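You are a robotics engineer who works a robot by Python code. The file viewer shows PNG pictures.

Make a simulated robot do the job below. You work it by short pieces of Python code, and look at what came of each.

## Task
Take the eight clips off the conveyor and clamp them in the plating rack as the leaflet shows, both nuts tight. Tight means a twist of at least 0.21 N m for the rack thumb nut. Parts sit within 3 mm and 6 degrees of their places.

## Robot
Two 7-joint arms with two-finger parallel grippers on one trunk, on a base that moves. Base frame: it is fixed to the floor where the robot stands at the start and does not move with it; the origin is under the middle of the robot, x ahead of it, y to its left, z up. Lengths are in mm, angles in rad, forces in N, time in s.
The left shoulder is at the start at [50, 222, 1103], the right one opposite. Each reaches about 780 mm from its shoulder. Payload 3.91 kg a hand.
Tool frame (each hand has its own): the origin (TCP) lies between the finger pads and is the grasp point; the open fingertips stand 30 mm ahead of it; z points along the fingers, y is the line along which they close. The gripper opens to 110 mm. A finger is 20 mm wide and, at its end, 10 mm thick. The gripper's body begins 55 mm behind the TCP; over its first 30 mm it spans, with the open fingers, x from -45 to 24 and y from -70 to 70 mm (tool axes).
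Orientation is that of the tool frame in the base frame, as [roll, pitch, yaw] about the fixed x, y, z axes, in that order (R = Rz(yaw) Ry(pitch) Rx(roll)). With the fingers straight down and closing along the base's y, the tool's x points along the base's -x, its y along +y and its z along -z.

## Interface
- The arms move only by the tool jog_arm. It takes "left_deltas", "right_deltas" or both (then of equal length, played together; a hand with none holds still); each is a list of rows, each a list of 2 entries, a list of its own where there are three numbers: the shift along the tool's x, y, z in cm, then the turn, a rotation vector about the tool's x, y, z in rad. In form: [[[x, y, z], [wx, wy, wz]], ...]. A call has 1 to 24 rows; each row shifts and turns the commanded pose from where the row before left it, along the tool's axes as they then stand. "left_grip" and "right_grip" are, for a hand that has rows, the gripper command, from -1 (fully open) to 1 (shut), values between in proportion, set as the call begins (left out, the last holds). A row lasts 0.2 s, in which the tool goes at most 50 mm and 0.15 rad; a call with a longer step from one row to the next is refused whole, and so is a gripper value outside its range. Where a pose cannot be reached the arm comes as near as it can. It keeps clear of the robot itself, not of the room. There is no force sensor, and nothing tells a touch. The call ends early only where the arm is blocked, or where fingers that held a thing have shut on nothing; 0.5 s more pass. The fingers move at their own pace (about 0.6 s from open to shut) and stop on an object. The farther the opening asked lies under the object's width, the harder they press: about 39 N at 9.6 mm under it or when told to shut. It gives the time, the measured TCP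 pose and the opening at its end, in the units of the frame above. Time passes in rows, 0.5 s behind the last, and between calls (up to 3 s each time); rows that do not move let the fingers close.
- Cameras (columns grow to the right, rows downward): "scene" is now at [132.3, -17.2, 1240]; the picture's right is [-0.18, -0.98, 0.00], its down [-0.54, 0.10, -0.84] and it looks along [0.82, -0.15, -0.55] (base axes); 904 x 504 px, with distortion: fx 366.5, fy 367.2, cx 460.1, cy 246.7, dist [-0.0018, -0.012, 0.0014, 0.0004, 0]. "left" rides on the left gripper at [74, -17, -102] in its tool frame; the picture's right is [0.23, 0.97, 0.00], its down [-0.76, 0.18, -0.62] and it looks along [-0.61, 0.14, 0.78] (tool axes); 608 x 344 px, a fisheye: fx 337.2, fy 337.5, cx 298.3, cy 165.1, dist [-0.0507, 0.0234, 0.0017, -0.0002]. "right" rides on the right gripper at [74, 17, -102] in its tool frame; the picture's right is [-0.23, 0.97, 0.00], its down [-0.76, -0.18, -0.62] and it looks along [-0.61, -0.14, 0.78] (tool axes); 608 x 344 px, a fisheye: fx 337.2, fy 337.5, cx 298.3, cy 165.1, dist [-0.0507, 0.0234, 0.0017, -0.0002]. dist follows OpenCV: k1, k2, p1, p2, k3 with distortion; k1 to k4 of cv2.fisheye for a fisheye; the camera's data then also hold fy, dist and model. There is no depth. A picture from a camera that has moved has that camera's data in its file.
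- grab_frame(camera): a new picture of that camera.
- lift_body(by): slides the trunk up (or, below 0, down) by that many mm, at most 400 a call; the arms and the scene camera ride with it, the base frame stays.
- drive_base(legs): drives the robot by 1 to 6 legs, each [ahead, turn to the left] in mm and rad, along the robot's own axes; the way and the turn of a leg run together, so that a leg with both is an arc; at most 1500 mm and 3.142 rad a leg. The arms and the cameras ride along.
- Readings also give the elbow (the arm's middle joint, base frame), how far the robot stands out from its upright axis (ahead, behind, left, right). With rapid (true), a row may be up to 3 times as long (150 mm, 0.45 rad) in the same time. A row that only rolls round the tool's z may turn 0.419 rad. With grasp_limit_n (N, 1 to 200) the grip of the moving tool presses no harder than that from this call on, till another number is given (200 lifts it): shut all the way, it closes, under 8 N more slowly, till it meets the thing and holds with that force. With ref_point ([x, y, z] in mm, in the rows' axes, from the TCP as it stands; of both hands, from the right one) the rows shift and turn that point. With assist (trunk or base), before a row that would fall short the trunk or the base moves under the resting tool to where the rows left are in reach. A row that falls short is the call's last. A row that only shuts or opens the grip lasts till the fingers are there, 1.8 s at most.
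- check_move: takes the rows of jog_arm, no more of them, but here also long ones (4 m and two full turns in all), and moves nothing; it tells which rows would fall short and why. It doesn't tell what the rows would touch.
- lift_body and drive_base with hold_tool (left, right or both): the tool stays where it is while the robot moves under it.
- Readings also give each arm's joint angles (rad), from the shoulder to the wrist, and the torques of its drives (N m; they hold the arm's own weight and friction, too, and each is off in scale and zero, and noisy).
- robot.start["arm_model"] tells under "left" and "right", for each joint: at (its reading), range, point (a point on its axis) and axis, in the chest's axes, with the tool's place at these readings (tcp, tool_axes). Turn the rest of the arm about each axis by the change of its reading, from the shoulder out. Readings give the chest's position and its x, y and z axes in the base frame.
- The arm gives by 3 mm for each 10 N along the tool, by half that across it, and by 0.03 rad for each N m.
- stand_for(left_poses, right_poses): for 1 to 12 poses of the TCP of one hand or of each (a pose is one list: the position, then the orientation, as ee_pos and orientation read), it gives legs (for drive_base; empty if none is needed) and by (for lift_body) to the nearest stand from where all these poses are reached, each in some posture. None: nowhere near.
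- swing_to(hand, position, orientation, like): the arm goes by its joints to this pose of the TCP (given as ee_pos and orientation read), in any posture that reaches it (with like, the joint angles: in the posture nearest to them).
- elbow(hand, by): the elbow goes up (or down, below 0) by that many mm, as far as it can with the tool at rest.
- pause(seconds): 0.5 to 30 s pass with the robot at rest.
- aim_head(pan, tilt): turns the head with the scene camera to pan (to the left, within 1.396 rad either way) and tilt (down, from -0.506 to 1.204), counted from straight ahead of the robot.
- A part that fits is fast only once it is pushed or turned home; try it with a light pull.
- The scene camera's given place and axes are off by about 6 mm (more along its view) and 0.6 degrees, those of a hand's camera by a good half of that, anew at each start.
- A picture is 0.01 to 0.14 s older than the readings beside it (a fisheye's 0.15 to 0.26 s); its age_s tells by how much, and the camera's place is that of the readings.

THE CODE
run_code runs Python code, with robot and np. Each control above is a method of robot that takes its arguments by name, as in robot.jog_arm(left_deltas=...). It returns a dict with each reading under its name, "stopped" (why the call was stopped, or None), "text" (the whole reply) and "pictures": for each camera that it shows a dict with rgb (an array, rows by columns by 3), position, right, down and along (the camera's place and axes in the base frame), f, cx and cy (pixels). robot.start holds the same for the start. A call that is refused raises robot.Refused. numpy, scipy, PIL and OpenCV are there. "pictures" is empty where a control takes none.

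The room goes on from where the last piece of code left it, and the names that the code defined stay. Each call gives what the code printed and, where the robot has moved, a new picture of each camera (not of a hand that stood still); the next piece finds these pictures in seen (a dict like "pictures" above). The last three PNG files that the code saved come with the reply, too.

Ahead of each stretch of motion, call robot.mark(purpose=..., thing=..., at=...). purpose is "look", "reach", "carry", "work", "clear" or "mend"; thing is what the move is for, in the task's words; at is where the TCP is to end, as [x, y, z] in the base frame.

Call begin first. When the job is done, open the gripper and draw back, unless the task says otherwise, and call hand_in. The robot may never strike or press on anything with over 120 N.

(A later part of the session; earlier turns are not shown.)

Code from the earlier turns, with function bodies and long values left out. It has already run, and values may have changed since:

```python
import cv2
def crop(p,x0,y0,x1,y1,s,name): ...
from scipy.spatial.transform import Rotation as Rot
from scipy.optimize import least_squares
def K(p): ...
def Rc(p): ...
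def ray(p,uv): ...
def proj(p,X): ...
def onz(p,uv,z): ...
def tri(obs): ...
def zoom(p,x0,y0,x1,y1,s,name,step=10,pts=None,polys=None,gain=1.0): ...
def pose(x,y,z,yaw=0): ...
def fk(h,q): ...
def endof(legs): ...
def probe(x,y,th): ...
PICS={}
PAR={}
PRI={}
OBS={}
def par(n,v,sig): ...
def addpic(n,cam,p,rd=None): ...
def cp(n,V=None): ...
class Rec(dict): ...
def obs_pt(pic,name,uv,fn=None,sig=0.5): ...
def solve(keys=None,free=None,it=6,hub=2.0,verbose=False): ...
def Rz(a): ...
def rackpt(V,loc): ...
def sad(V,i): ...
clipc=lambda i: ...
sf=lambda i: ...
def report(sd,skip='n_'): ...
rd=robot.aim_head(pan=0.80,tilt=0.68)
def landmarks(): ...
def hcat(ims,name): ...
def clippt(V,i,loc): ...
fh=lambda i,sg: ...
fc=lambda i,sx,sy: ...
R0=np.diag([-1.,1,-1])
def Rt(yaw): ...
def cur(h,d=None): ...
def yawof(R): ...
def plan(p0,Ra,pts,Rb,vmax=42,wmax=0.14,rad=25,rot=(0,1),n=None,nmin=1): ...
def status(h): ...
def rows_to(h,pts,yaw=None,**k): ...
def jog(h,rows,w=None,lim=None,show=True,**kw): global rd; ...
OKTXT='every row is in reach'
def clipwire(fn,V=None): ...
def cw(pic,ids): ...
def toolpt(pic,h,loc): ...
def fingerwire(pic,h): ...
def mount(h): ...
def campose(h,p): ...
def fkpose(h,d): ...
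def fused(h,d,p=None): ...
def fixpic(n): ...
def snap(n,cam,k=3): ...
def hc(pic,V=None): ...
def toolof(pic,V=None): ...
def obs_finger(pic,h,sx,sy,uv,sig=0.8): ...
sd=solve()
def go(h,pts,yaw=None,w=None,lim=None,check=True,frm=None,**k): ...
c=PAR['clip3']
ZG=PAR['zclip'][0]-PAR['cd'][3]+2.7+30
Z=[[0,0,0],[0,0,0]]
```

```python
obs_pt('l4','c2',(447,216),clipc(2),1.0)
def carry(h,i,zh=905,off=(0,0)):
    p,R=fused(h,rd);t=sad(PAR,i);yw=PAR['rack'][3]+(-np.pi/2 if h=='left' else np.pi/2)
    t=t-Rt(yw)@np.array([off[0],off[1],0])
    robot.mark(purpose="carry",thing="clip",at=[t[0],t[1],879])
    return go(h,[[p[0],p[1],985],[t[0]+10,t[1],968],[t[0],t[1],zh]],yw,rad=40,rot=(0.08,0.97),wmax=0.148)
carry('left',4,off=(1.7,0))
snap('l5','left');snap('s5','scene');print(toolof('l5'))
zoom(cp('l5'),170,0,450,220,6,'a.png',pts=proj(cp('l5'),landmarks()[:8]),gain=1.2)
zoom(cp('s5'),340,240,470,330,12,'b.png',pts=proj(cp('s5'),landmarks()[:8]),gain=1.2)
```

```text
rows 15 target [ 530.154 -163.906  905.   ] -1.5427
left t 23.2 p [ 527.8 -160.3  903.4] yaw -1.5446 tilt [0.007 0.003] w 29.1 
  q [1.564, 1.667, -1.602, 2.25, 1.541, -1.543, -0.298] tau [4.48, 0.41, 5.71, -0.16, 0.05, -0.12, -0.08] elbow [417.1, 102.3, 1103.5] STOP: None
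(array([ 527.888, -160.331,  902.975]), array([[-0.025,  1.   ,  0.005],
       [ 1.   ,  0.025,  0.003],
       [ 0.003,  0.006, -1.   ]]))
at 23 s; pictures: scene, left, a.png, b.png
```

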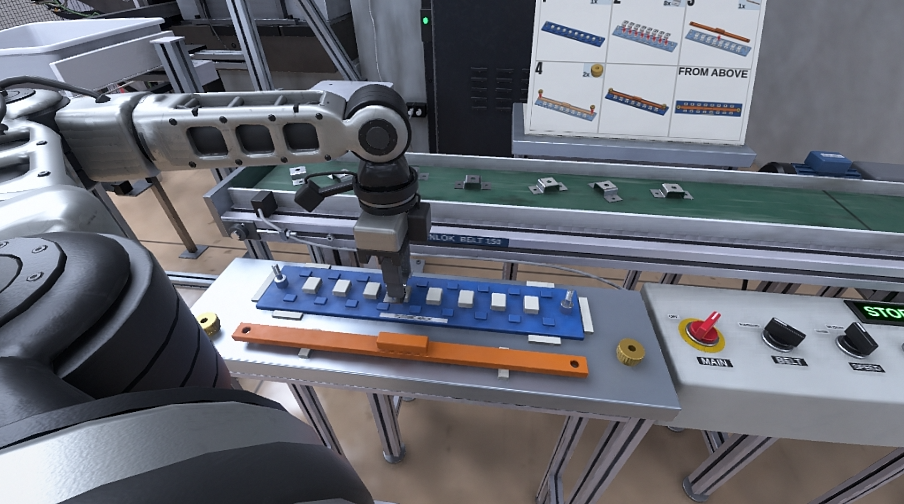

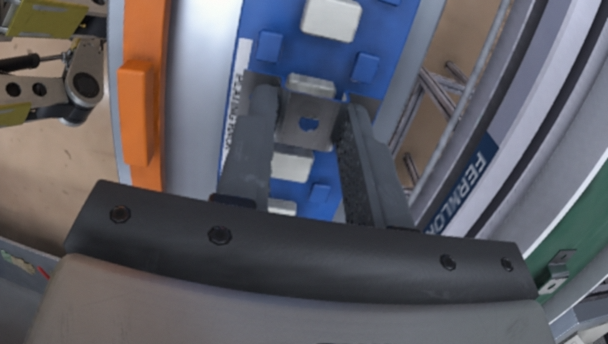

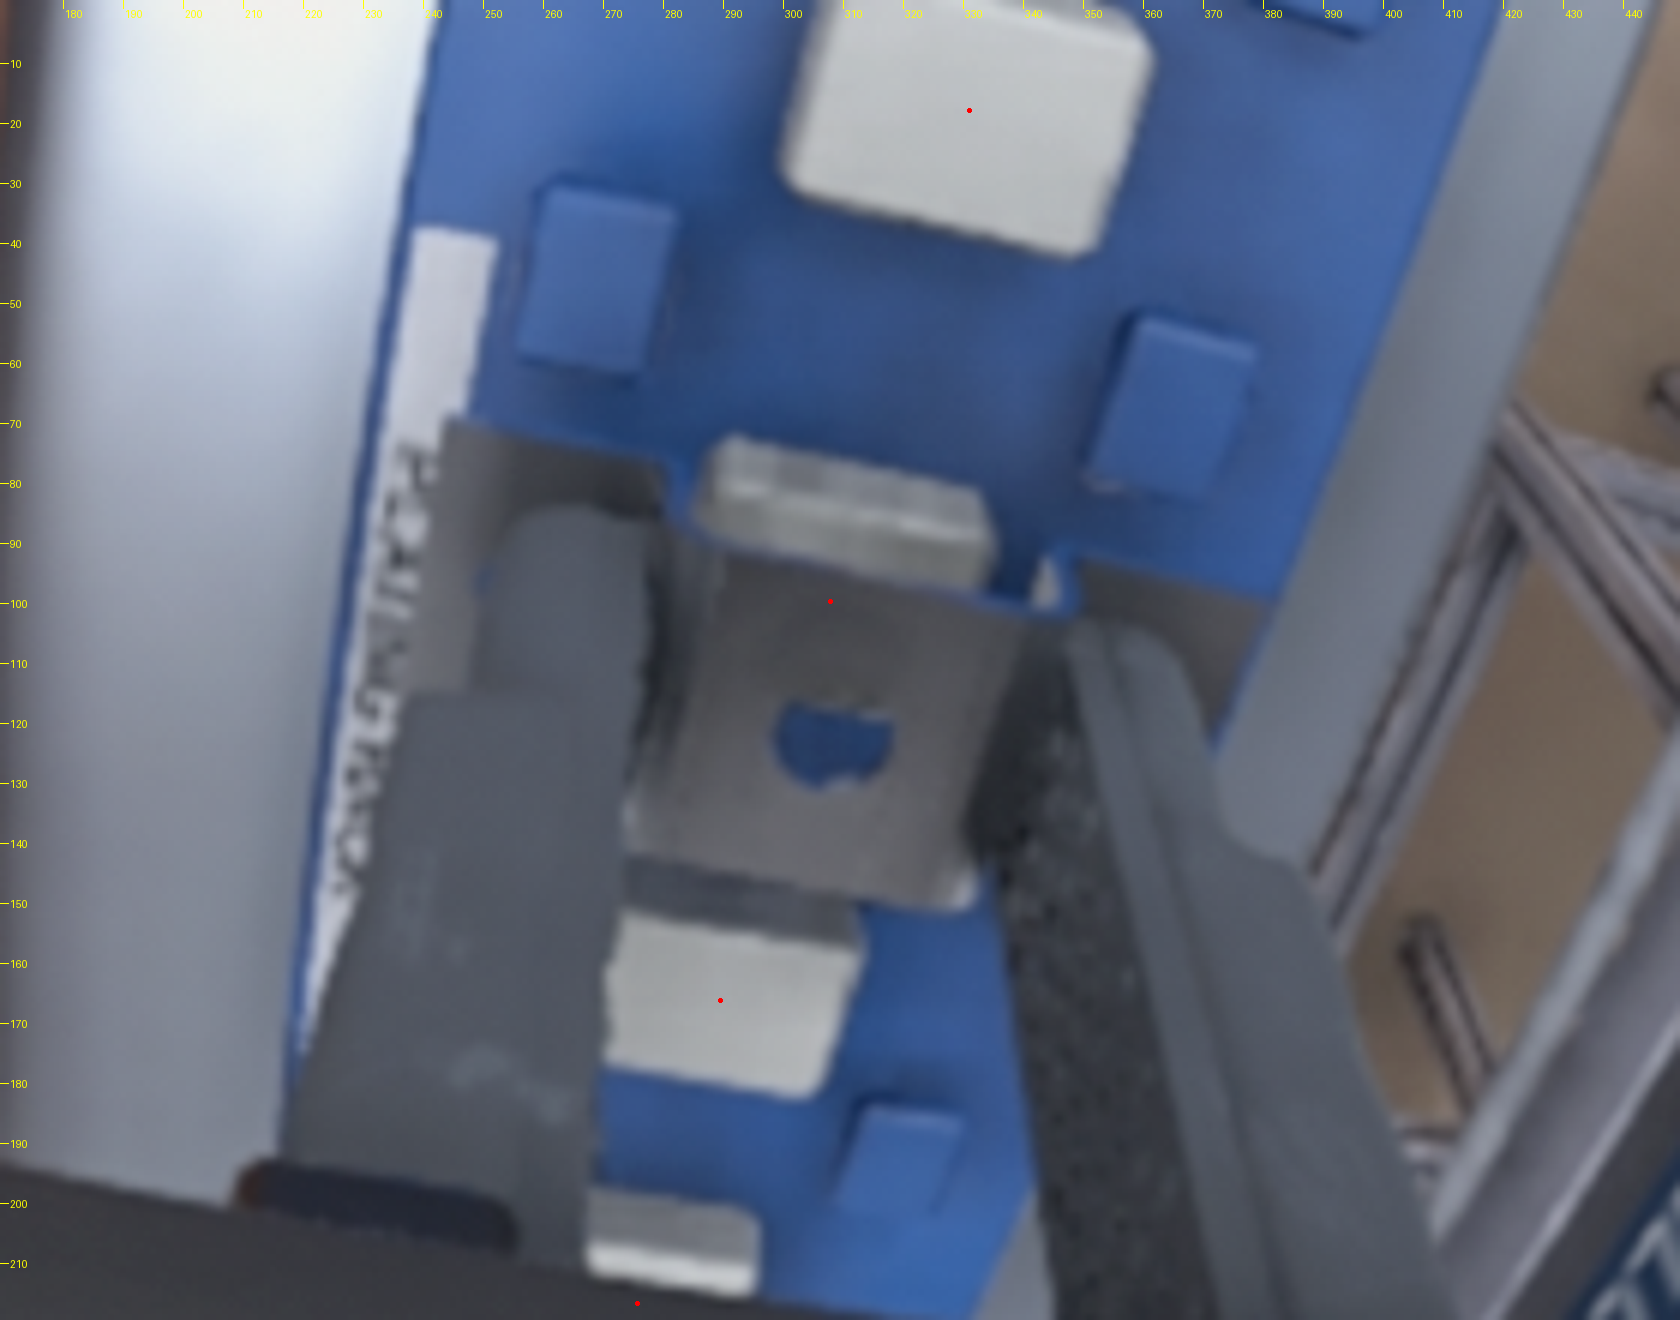

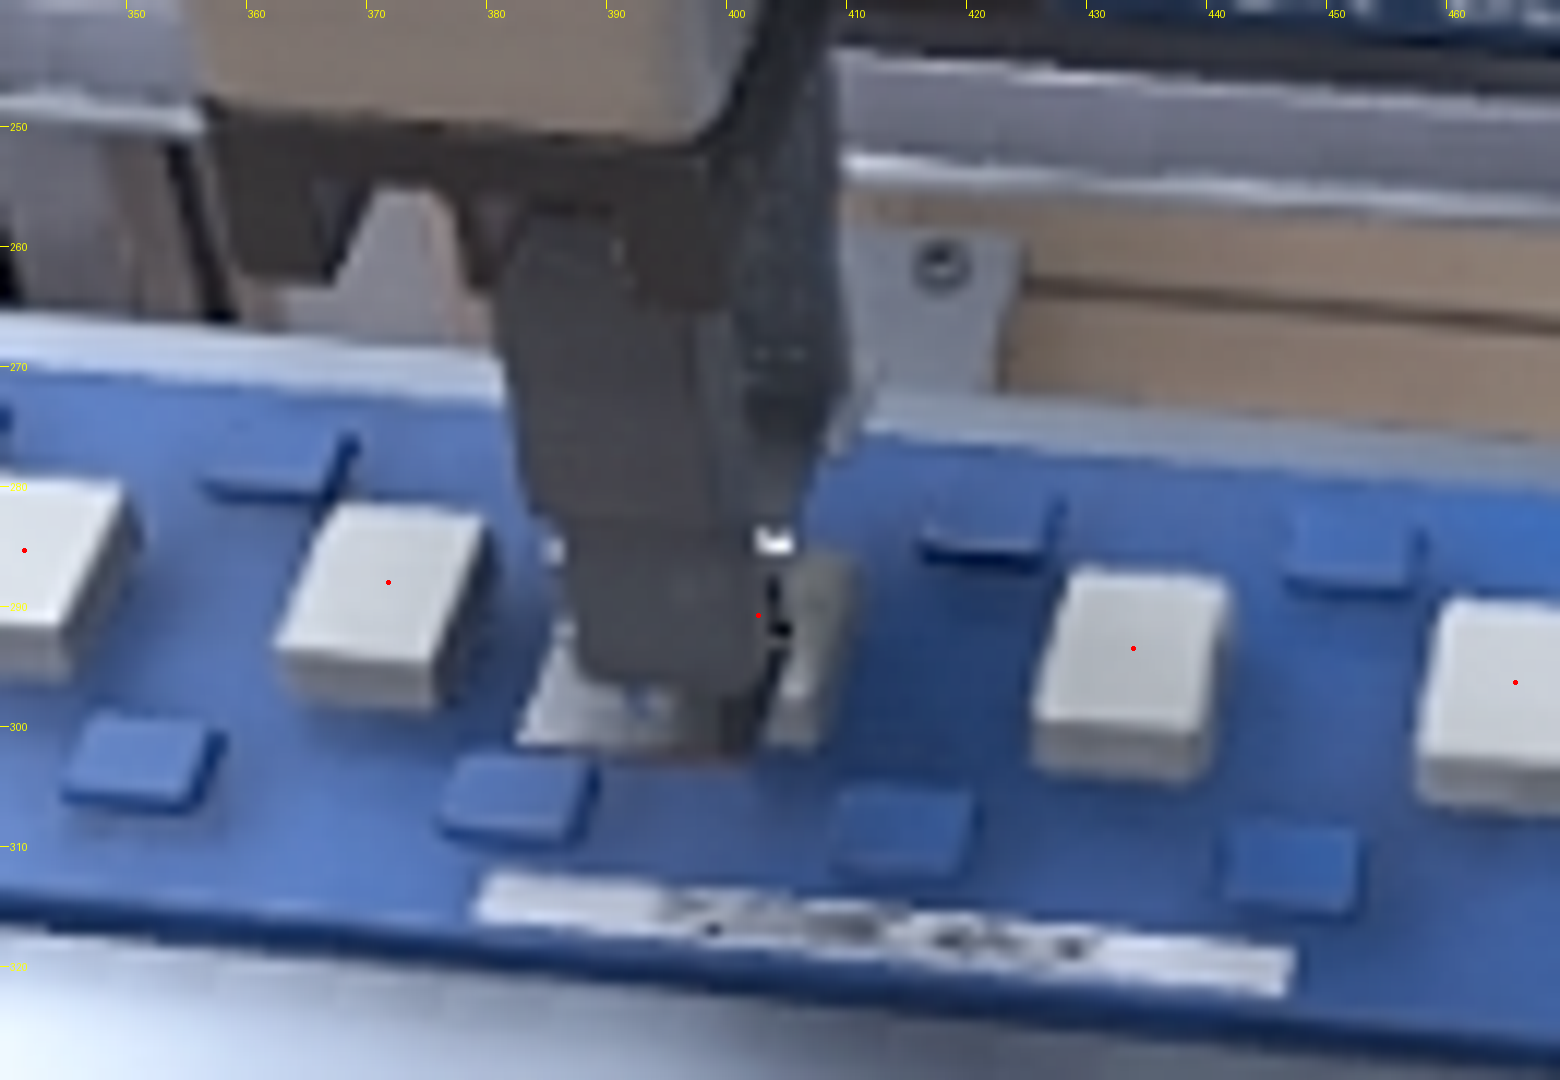

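```python
# rack dims: saddle half x, half y, height; guide x centre, half x, half y, height; plate half x, half y
par('rk',[12,9.5,10,24,5,7.5,3,41,216],[2,2,3,3,2,2,1.5,3,6])
gd=lambda j,side,sx,sy:(lambda V:rackpt(V,[side*V['rk'][3]+sx*V['rk'][4],(4-j)*V['rack'][4]+sy*V['rk'][5],-V['rk'][2]+V['rk'][6]]))
sc=lambda i,sx,sy,b=0:(lambda V:rackpt(V,[sx*V['rk'][0],(4.5-i)*V['rack'][4]+sy*V['rk'][1],-b*V['rk'][2]]))
pc=lambda sx,sy:(lambda V:rackpt(V,[sx*V['rk'][7],sy*V['rk'][8],-V['rk'][2]]))
def obs_line(pic,name,fa,fb,uvs,sig=0.5,cam=cp):
    uvs=np.array(uvs,float).reshape(-1,2);p0=PICS[pic][1];dc=ray(p0,uvs)@Rc(p0).T
    def f(V):
        c=cam(pic,V);n=np.cross(fa(V)-c['position'],fb(V)-c['position']);n/=np.linalg.norm(n)
        return (dc@Rc(c))@n*c['f']/sig
    OBS[(pic,name)]=f
for j,side,sx,sy,uv in [(3,-1,-1,1,(260.2,30.5)),(3,-1,1,1,(283,35)),(3,-1,-1,-1,(255.4,58)),(3,-1,1,-1,(276.8,62.3)),(3,1,-1,1,(359.2,52.3)),(3,1,1,1,(379.4,58)),(3,1,-1,-1,(350,78.5)),(3,1,1,-1,(370,83.5)),(5,1,-1,1,(313.3,184.2)),(5,1,1,1,(330,187))]: obs_pt('l5',f'g{j}{side}{sx}{sy}',uv,gd(j,side,sx,sy),0.7)
for j,side,sx,sy,uv in [(3,-1,-1,1,(376,308)),(3,-1,-1,-1,(386.4,309)),(3,-1,1,-1,(389,302.8)),(2,-1,-1,1,(344.5,305)),(2,-1,-1,-1,(354.3,306)),(2,-1,1,-1,(357.3,299.6)),(2,-1,1,1,(347.7,298.8)),(4,-1,1,1,(409.8,304.7)),(4,-1,1,-1,(420.7,305.3)),(4,1,-1,1,(416.3,284)),(4,1,-1,-1,(426.2,285)),(5,1,-1,1,(446.5,287)),(5,1,-1,-1,(457,288))]: obs_pt('s5',f'g{j}{side}{sx}{sy}',uv,gd(j,side,sx,sy),0.6)
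for i,uv in {3:(371.6,288.1),5:(434,293.5)}.items(): obs_pt('s5',f's{i}',uv,sf(i),0.35)
obs_line('l5','s3far',sc(3,-1,-1),sc(3,1,-1),[(308,33),(340,41)]);obs_line('l5','s3near',sc(3,-1,1),sc(3,1,1),[(335,0.8),(355,6.2)],0.8)
obs_line('l5','s3r',sc(3,1,-1),sc(3,1,1),[(360.3,14),(354.3,35)]);obs_line('l5','s3l',sc(3,-1,-1),sc(3,-1,1),[(307.5,3),(301.7,24)],0.8)
obs_line('l5','s4near',sc(4,-1,1),sc(4,1,1),[(295,81),(325,87.3)],0.7);obs_line('l5','s4bot',sc(4,-1,1,1),sc(4,1,1,1),[(297,73.3),(327,80)],1)
obs_line('l5','s4r',sc(4,1,-1),sc(4,1,1),[(334.5,94)]);obs_line('l5','s4l',sc(4,-1,-1),sc(4,-1,1),[(286.3,84)],1)
obs_line('l5','s5near',sc(5,-1,1),sc(5,1,1),[(278,151.8),(308,156.7)]);obs_line('l5','s5far',sc(5,-1,-1),sc(5,1,-1),[(275,177.8),(298,182)]);obs_line('l5','s5r',sc(5,1,-1),sc(5,1,1),[(311.5,164),(307,178)])
obs_line('l5','pl',pc(-1,-1),pc(-1,1),[(241.5,5),(231.5,60),(217.5,160)],0.7);obs_line('l5','pr',pc(1,-1),pc(1,1),[(418,4),(400,55),(372.5,125),(338,205)],0.7)
for pic,sx,sy,uv in [('s0',1,1,(374.5,310.5)),('s0',-1,1,(375,353)),('s0',1,-1,(634.5,275.3)),('s0',-1,-1,(666,308)),('s1',-1,-1,(583.5,337.3)),('s1',1,-1,(575,290)),('l0',1,1,(192.5,53)),('h3',-1,-1,(217,376))]: obs_pt(pic,f'pc{sx}{sy}',uv,pc(sx,sy),0.7)
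sd=solve(it=4);report(sd)
print({k:np.round(f(PAR),1).tolist() for k,f in OBS.items() if abs(f(PAR)).max()>1.8})
def inhand(pic,pts):
    c=hc(pic);w,L,C,H,F=PAR['cd']
    loc=dict(c=[0,0,0],a=[-w,-L,-H-.7],b=[-w,L,-H-.7])
    fn=lambda x:(lambda X:np.array(X,float)@R0@Rot.from_rotvec(x[3:]).as_matrix().T+x[:3])
    def res(x): return np.r_[np.concatenate([(proj(c,fn(x)(loc[k]))-uv)/.5 for k,uv in pts.items() if k in loc]),(x[2]-pts['z'])/.4,x[3:]/[.005,.01,.01]]
    o=least_squares(res,[0,0,20,0,0,0]);print('inhand',o.x,np.round(o.fun,1));return o.x,fn(o.x)
print(toolof('l4')[0],toolof('l5'))
ih,ihf=inhand('l5',dict(c=(308.1,122.5),a=(244,68.7),b=(382.8,99),z=toolof('l4')[0][2]-PAR['zclip'][0]))
def rackwire(ids):
    out=[]
    for i in ids:
        out.append([sc(i,a,b)(PAR) for a,b in ((1,1),(1,-1),(-1,-1),(-1,1),(1,1))])
    for j in range(min(ids)-1,max(ids)+1):
        for sd_ in (-1,1): out.append([gd(j,sd_,a,b)(PAR) for a,b in ((1,1),(1,-1),(-1,-1),(-1,1),(1,1))])
    return [np.array(o) for o in out]
zoom(cp('l5'),200,0,420,200,7,'a.png',polys=[proj(cp('l5'),o) for o in rackwire([3,4,5])]+[proj(hc('l5'),o) for o in clipwire(ihf)],gain=1.2)
T,R=toolof('l5')
zoom(cp('s5'),340,260,470,330,12,'b.png',polys=[proj(cp('s5'),o) for o in rackwire([3,5])]+[proj(cp('s5'),o@R.T+T) for o in clipwire(ihf)],gain=1.2)
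```

```text
cd [13.152 32.305 15.    12.381 24.318] +- [0.116 0.126 3.    0.163 0.106]
clip1 [742.756  86.795  -1.002] +- [0.534 0.507 0.009]
clip2 [742.615   2.052  -0.6  ] +- [0.474 0.414 0.01 ]
clip3 [720.115 -97.638   0.188] +- [0.385 0.322 0.004]
clip4 [ 772.845 -115.171    0.124] +- [0.537 0.368 0.011]
clip5 [ 757.637 -231.044    0.083] +- [0.448 0.418 0.006]
clip6 [ 766.982 -362.163    0.401] +- [0.764 0.52  0.021]
clip7 [ 769.852 -458.404   -1.117] +- [0.712 0.523 0.011]
clip8 [ 777.439 -570.087    0.064] +- [1.458 0.945 0.056]
fg [ 9.738  0.763 30.071] +- [0.127 0.188 0.384]
fo_left [0.147] +- [0.288]
fo_right [0.032] +- [0.373]
holeL [436.061  12.932 857.091] +- [0.744 0.452 0.966]
holeR [ 447.415 -386.372  857.092] +- [0.716 0.591 0.95 ]
m_left [-3.913  0.154 -2.109  0.006 -0.002 -0.001] +- [0.349 0.399 0.597 0.002 0.001 0.001]
m_right [-0.975 -1.912 -1.132 -0.004  0.001  0.004] +- [0.572 0.427 0.701 0.002 0.002 0.001]
m_scene [ 0.663 -0.523  8.403  0.007  0.005  0.008] +- [0.669 0.863 0.568 0.001 0.001 0.001]
nutL [442.125  75.551 857.142] +- [0.806 0.513 1.001]
nutR [ 479.238 -456.257  857.134] +- [0.843 0.707 0.986]
rack [ 530.348 -184.184  856.735    0.027   43.963] +- [0.348 0.28  0.673 0.001 0.064]
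rk [ 12.279   9.358  10.393  24.459   5.457   7.337   4.37   41.593 219.592] +- [0.119 0.102 0.411 0.125 0.109 0.112 0.466 0.189 0.406]
zclip [913.978] +- [0.724]
{('l5', 'pl'): [0.1, -0.5, -1.8]}
[722.15  -97.96  932.658] (array([ 527.951, -160.183,  902.829]), array([[-0.026,  1.   ,  0.006],
       [ 1.   ,  0.026,  0.004],
       [ 0.003,  0.006, -1.   ]]))
inhand [ 1.422  0.56  18.877 -0.002  0.     0.001] [ 1.6  0.4 -1.3 -0.5 -0.4  0.2  0.5 -0.5  0.   0.1]
at 23 s; pictures: a.png, b.png
```

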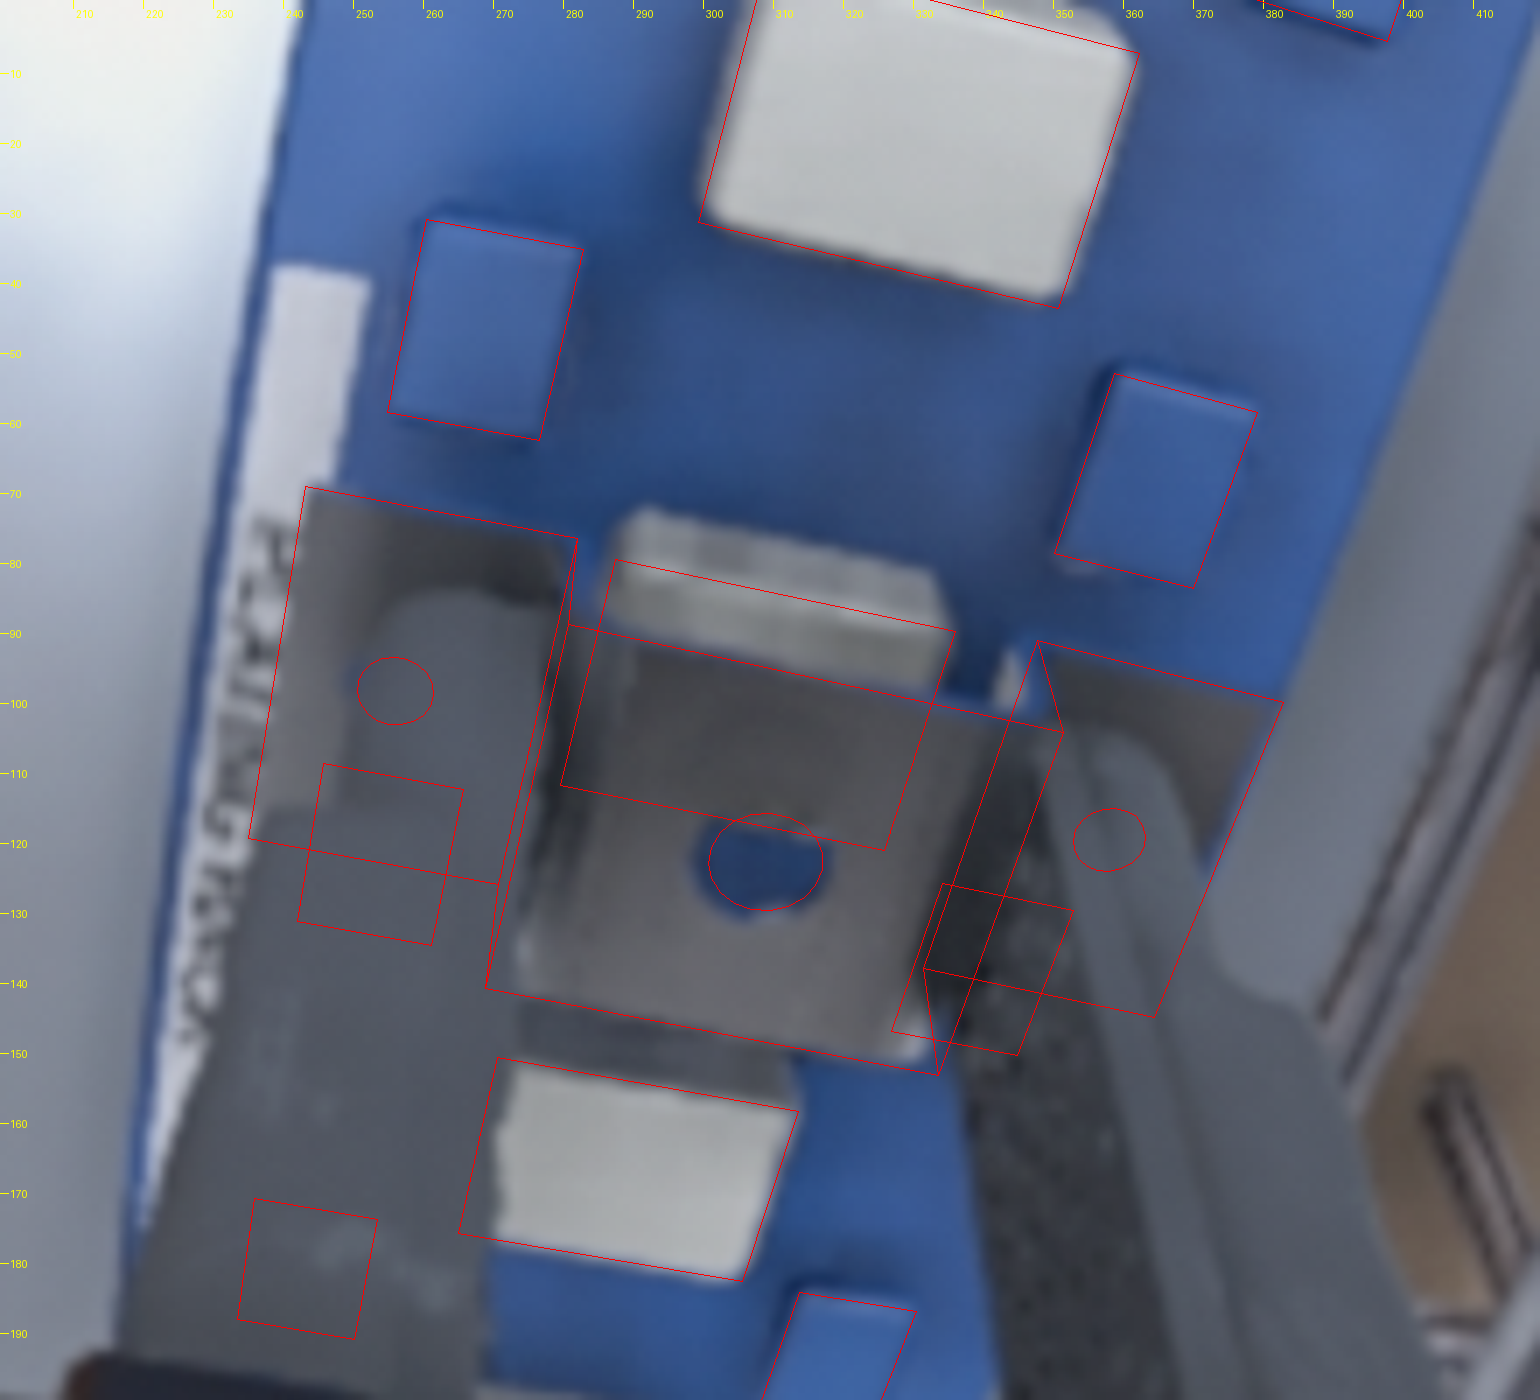

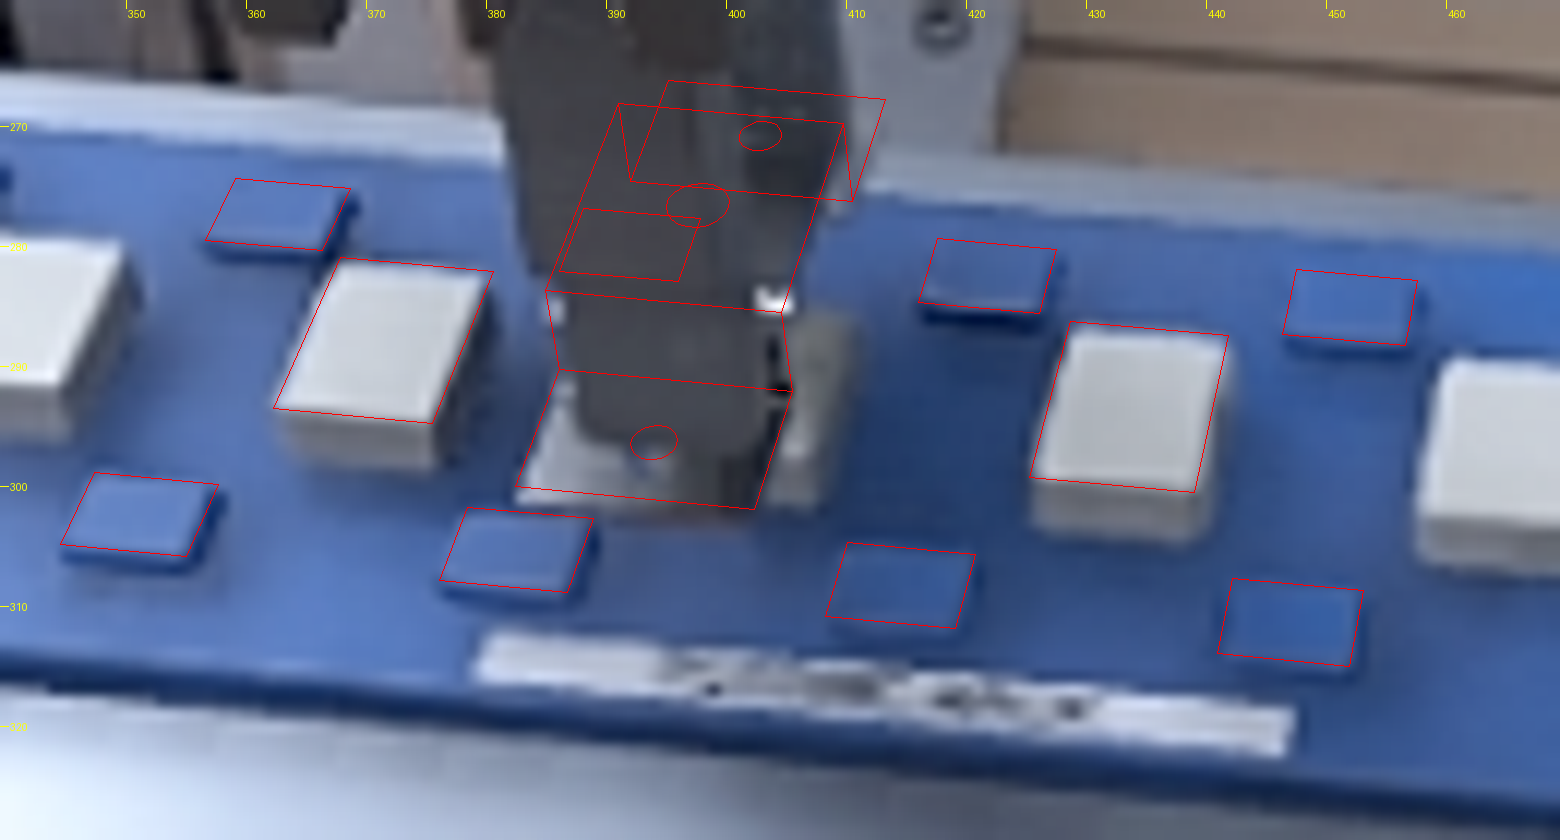

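```python
def seat_pose(h,i,ih):
    yw=PAR['rack'][3]+(-np.pi/2 if h=='left' else np.pi/2)
    R=Rt(yw)@Rot.from_rotvec(ih[3:]).as_matrix().T
    top=sad(PAR,i)+[0,0,-PAR['rk'][2]+13.9]
    return top-R@ih[:3],R
T,R=seat_pose('left',4,ih);print(T)
robot.mark(purpose="carry",thing="clip",at=T.tolist())
go('left',[T+[0,0,13]],R,frm='l5',vmax=8)
snap('l6','left');print(toolof('l6')[0]-T,toolof('l6')[1])
zoom(cp('l6'),200,0,420,200,7,'a.png',polys=[proj(cp('l6'),o) for o in rackwire([3,4,5])]+[proj(hc('l6'),o) for o in clipwire(ihf)],gain=1.2)
```

```text
[ 529.287 -163.642  879.121]
rows 2 target [ 529.287 -163.642  892.121] -1.5434
left t 23.9 p [ 528.6 -164.4  891. ] yaw -1.5466 tilt [-0.005  0.004] w 29.1 
  q [1.541, 1.646, -1.621, 2.232, 1.525, -1.511, -0.295] tau [3.83, -0.09, 5.25, -0.03, -0.07, 0.06, 0.01] elbow [422.2, 102.2, 1103.9] STOP: None
[ 0.223 -0.15  12.938] [[-0.025  1.    -0.004]
 [ 1.     0.025  0.004]
 [ 0.004 -0.004 -1.   ]]
at 24 s; pictures: scene, left, a.png
```

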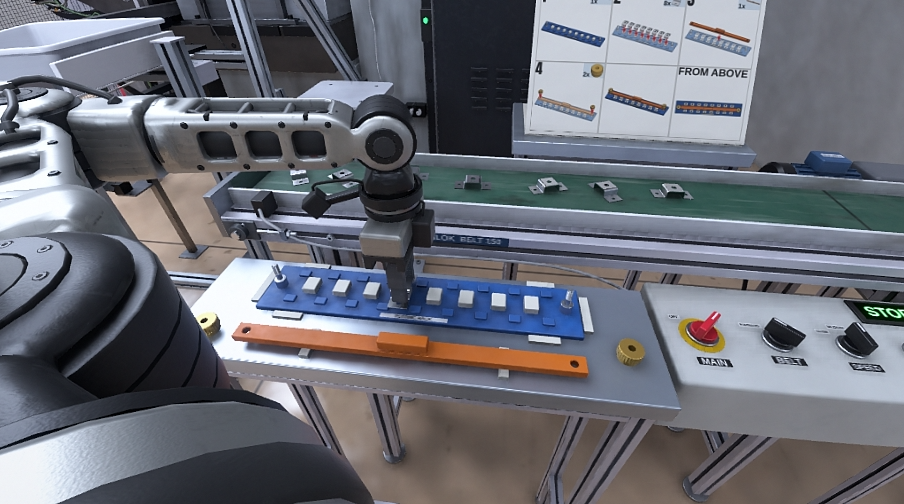

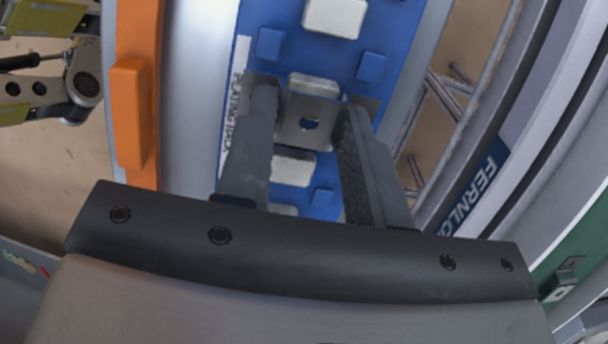

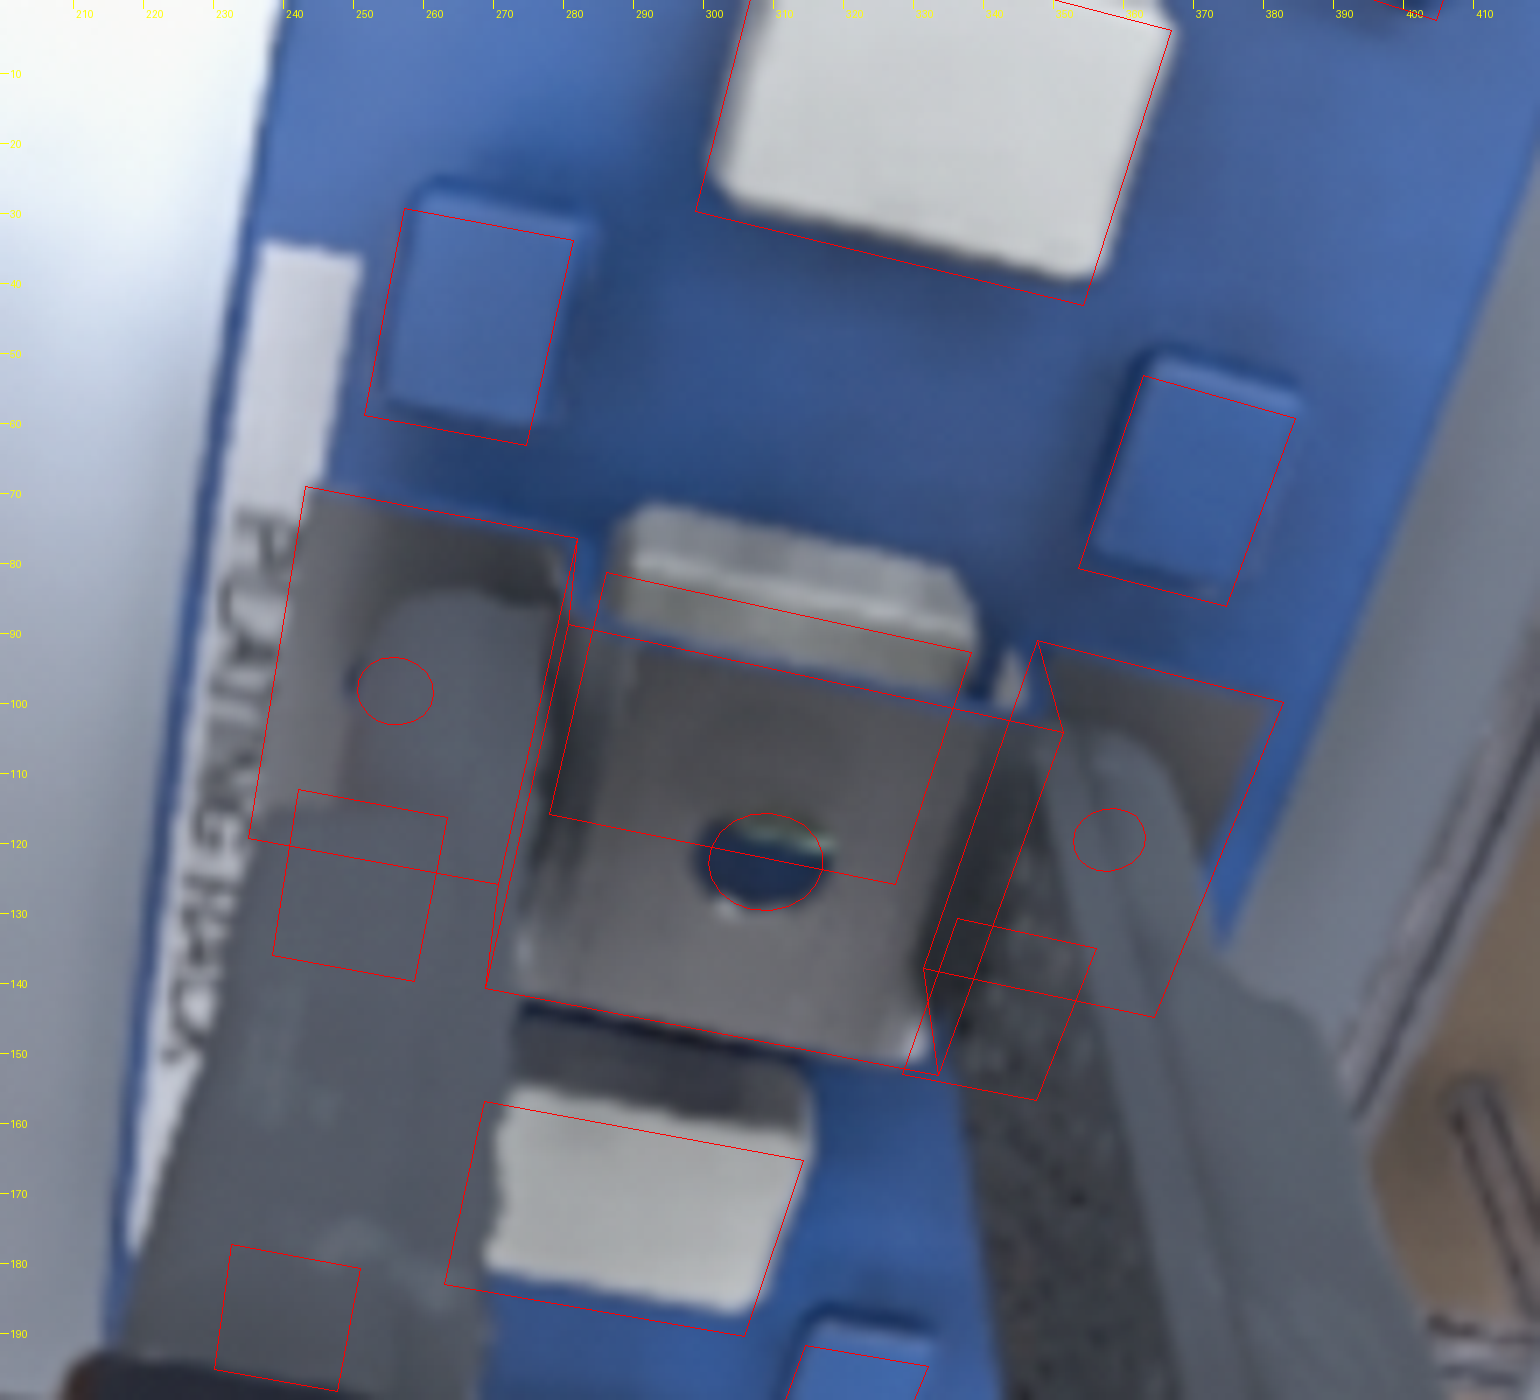

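```python
print(cur('left')[0],fkpose('left',rd)[0],campose('left',seen['left'])[0],rd['chest position'])
from scipy.ndimage import map_coordinates,gaussian_filter1d
from matplotlib.path import Path as MPath
```

```text
[ 528.6 -164.4  891. ] [ 529.774 -163.763  892.979] [ 530.262 -163.201  892.566] [63.0, -278.7, 1103.5]
Traceback (most recent call last):
  File "code24", line 4, in <module>
    from matplotlib.path import Path as MPath
ModuleNotFoundError: No module named 'matplotlib'
at 24 s; pictures: none, as the robot has not moved
```

```python
from scipy.ndimage import map_coordinates,gaussian_filter1d
def handmask(h,held=True):
    m=np.zeros((344,608),np.uint8)
    polys=[[(0,344),(60,245),(97,176),(520,238),(560,344)],[(240,64),(281,72),(283,86),(340,97),(341,87),(388,96),(378,135),(395,145),(420,235),(340,225),(332,156),(273,146),(271,215),(205,200),(230,112)]]
    for pl in polys:
        pl=np.array(pl,float)
        if h=='right': pl=np.c_[606-pl[:,0],pl[:,1]+6]
        cv2.fillPoly(m,[pl.astype(np.int32)],1)
    return cv2.dilate(m,np.ones((3,3),np.uint8))
def edge_pts(pic,A,B,inside,chan,mask,n=7,trim=.2,rng=5,thr=2.0,cam=cp):
    c=cam(pic);t=np.linspace(trim,1-trim,n)[:,None];X=A+(B-A)*t;uv=proj(c,X);tg=proj(c,X+(B-A)*1e-3)-uv
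    tg/=np.linalg.norm(tg,axis=1)[:,None];out=[];ui=proj(c,X+inside)
    for u,g,w in zip(uv,tg,ui):
        nn=np.array([-g[1],g[0]]);nn*=-np.sign(nn@(w-u))
        ss=np.arange(-rng,rng+.01,.25);Q=u+ss[:,None]*nn
        if Q.min()<0 or Q[:,0].max()>chan.shape[1]-1 or Q[:,1].max()>chan.shape[0]-1: continue
        if mask is not None and mask[Q[:,1].round().astype(int),Q[:,0].round().astype(int)].any(): continue
        pr=np.mean([map_coordinates(chan,(Q+k*g).T[::-1],order=1) for k in (-1.5,-.5,.5,1.5)],0)
        d=gaussian_filter1d(pr,3,order=1,mode='nearest')*4;k=d.argmax()
        if d[k]<thr or k<2 or k>len(d)-3: continue
        out.append(u+nn*(ss[k]+.25*.5*(d[k-1]-d[k+1])/(d[k-1]-2*d[k]+d[k+1])))
    return out
def fit_rack(pic,ids,mask,rngs=(6,3.5)):
    a=PICS[pic][1]['rgb'].astype(float);red=-a[...,0]
    PRI['n_'+pic]=(np.zeros(6),np.array([.8,.8,.6,.002,.002,.002]))
    for rng in rngs:
        for k in [k for k in OBS if k[0]==pic and k[1].startswith('E')]: del OBS[k]
        allp=[];C=cp(pic)['position'];Cl=Rz(PAR['rack'][3]).T@(C-PAR['rack'][:3])
        for i in ids:
            y0=(4.5-i)*PAR['rack'][4]
            for nm,(a1,b1),(a2,b2),vis,ins in (('+x',(1,-1),(1,1),Cl[0]>PAR['rk'][0],[-1,0,0]),('-x',(-1,-1),(-1,1),Cl[0]<-PAR['rk'][0],[1,0,0]),('+y',(-1,1),(1,1),Cl[1]>y0+PAR['rk'][1],[0,-1,0]),('-y',(-1,-1),(1,-1),Cl[1]<y0-PAR['rk'][1],[0,1,0])):
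                fa,fb=sc(i,a1,b1,int(vis)),sc(i,a2,b2,int(vis))
                q=edge_pts(pic,fa(PAR),fb(PAR),np.array(ins,float),red,mask,n=5,rng=rng,thr=8)
                if q: obs_line(pic,f'E{i}{nm}',fa,fb,q,0.9);allp+=q
        for sx in (-1,1):
            fa,fb=pc(sx,-1),pc(sx,1);q=edge_pts(pic,fa(PAR),fb(PAR),np.array([-sx,0,0.]),-red,mask,n=40,trim=.02,rng=rng,thr=8)
            if q: obs_line(pic,f'Ep{sx}',fa,fb,q,2.5);allp+=q
        keys=[k for k in OBS if k[0]==pic];sd=solve(keys,free={'n_'+pic},it=3)
    r_=np.concatenate([OBS[k](PAR) for k in keys]);print(pic,'pts',len(allp),'rms %.2f'%np.sqrt(np.mean(r_**2)),'n',PAR['n_'+pic])
    return allp
ML=handmask('left')
print(toolof('l5')[0]);fit_rack('l5',[3,4,5,6],ML);print(toolof('l5')[0])
q=fit_rack('l6',[3,4,5,6],ML);print(toolof('l6')[0]-T)
sd=solve(it=3);print(PAR['rack'],PAR['rk'],PAR['m_left'])
ih,ihf=inhand('l5',dict(c=(308.1,122.5),a=(244,68.7),b=(382.8,99),z=toolof('l4')[0][2]-PAR['zclip'][0]))
T,R=seat_pose('left',4,ih);print(T,toolof('l6')[0]-T)
zoom(cp('l6'),200,0,420,200,7,'a.png',pts=q,polys=[proj(cp('l6'),o) for o in rackwire([3,4,5])]+[proj(hc('l6'),o) for o in clipwire(ihf)],gain=1.2)
```

```text
[ 527.951 -160.183  902.829]
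l5 pts 42 rms 0.59 n [-0.228 -0.018  0.359 -0.002 -0.002  0.002]
[ 527.973 -160.346  902.567]
l6 pts 40 rms 0.54 n [-0.726  1.195 -0.513  0.001  0.001  0.   ]
[-0.399 -1.076 14.166]
[ 530.763 -184.074  855.953    0.027   44.001] [ 12.224   9.299   9.878  24.467   5.456   7.346   3.839  41.467 219.747] [-3.897  0.194 -1.688  0.006 -0.002 -0.001]
inhand [ 1.096  0.706 19.33  -0.002  0.     0.001] [ 1.6  0.4 -1.2 -0.5 -0.5  0.2  0.5 -0.5  0.   0.1]
[ 529.537 -163.188  879.306] [-0.44  -1.168 13.661]
at 24 s; pictures: a.png
```

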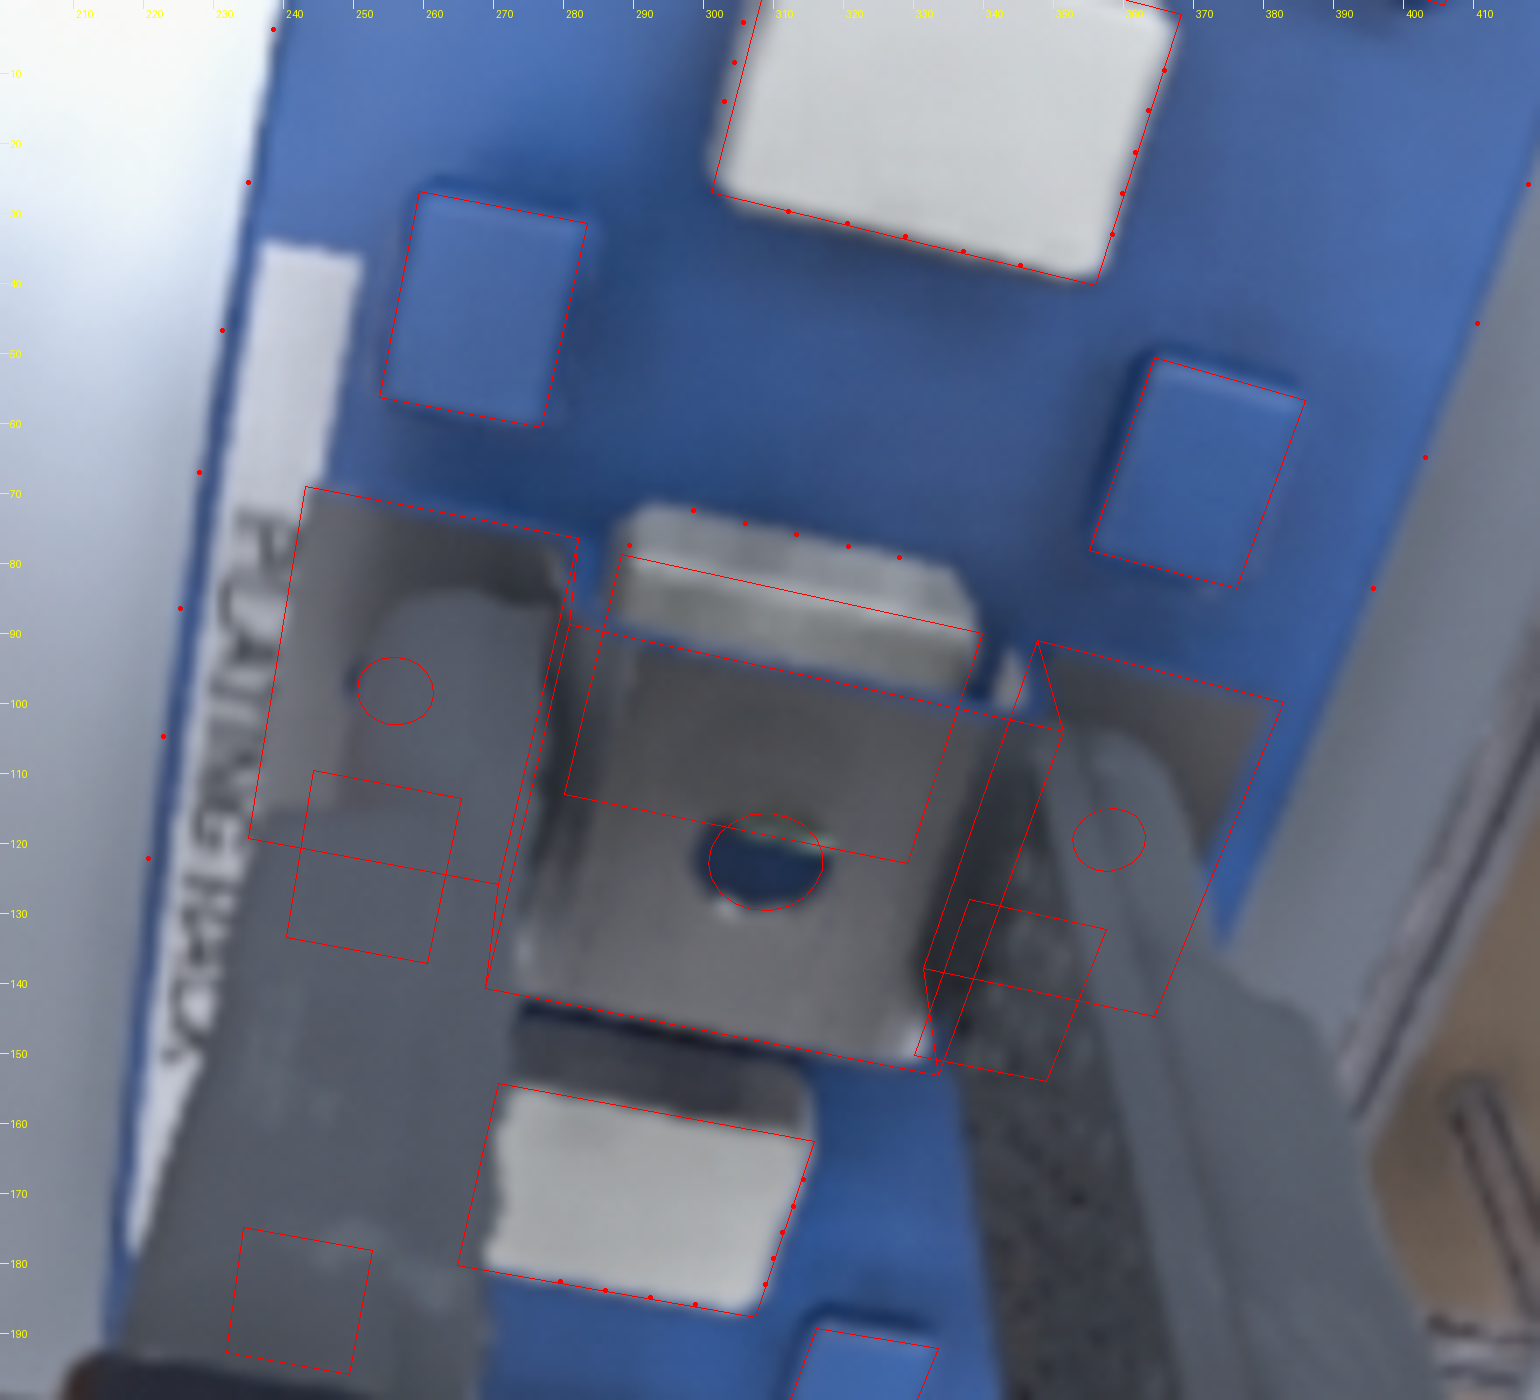

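```python
go('left',[T+[0.1,0,9],T+[0.1,0,0]],R,frm='l6',vmax=6,rad=3)
snap('l7','left');snap('s7','scene');q=fit_rack('l7',[3,4,5,6],ML);print(toolof('l7')[0]-T)
zoom(cp('l7'),200,0,420,200,6,'a.png',pts=q,polys=[proj(cp('l7'),o) for o in rackwire([3,4,5])]+[proj(hc('l7'),o) for o in clipwire(ihf)],gain=1.2)
zoom(cp('s7'),340,260,470,330,10,'b.png',gain=1.2)
```

```text
rows 3 target [ 529.637 -163.188  879.306] -1.5427
left t 24.8 p [ 529.7 -163.4  879.7] yaw -1.5416 tilt [-0.002  0.001] w 29.1 
  q [1.515, 1.644, -1.641, 2.225, 1.497, -1.468, -0.291] tau [3.35, -0.88, 5.23, -0.06, 0.02, 0.6, -0.03] elbow [421.6, 102.5, 1102.1] STOP: None
l7 pts 34 rms 0.52 n [ 0.257 -0.433  0.183 -0.    -0.001  0.   ]
[ 0.607 -0.193  0.622]
at 25 s; pictures: scene, left, a.png, b.png
```

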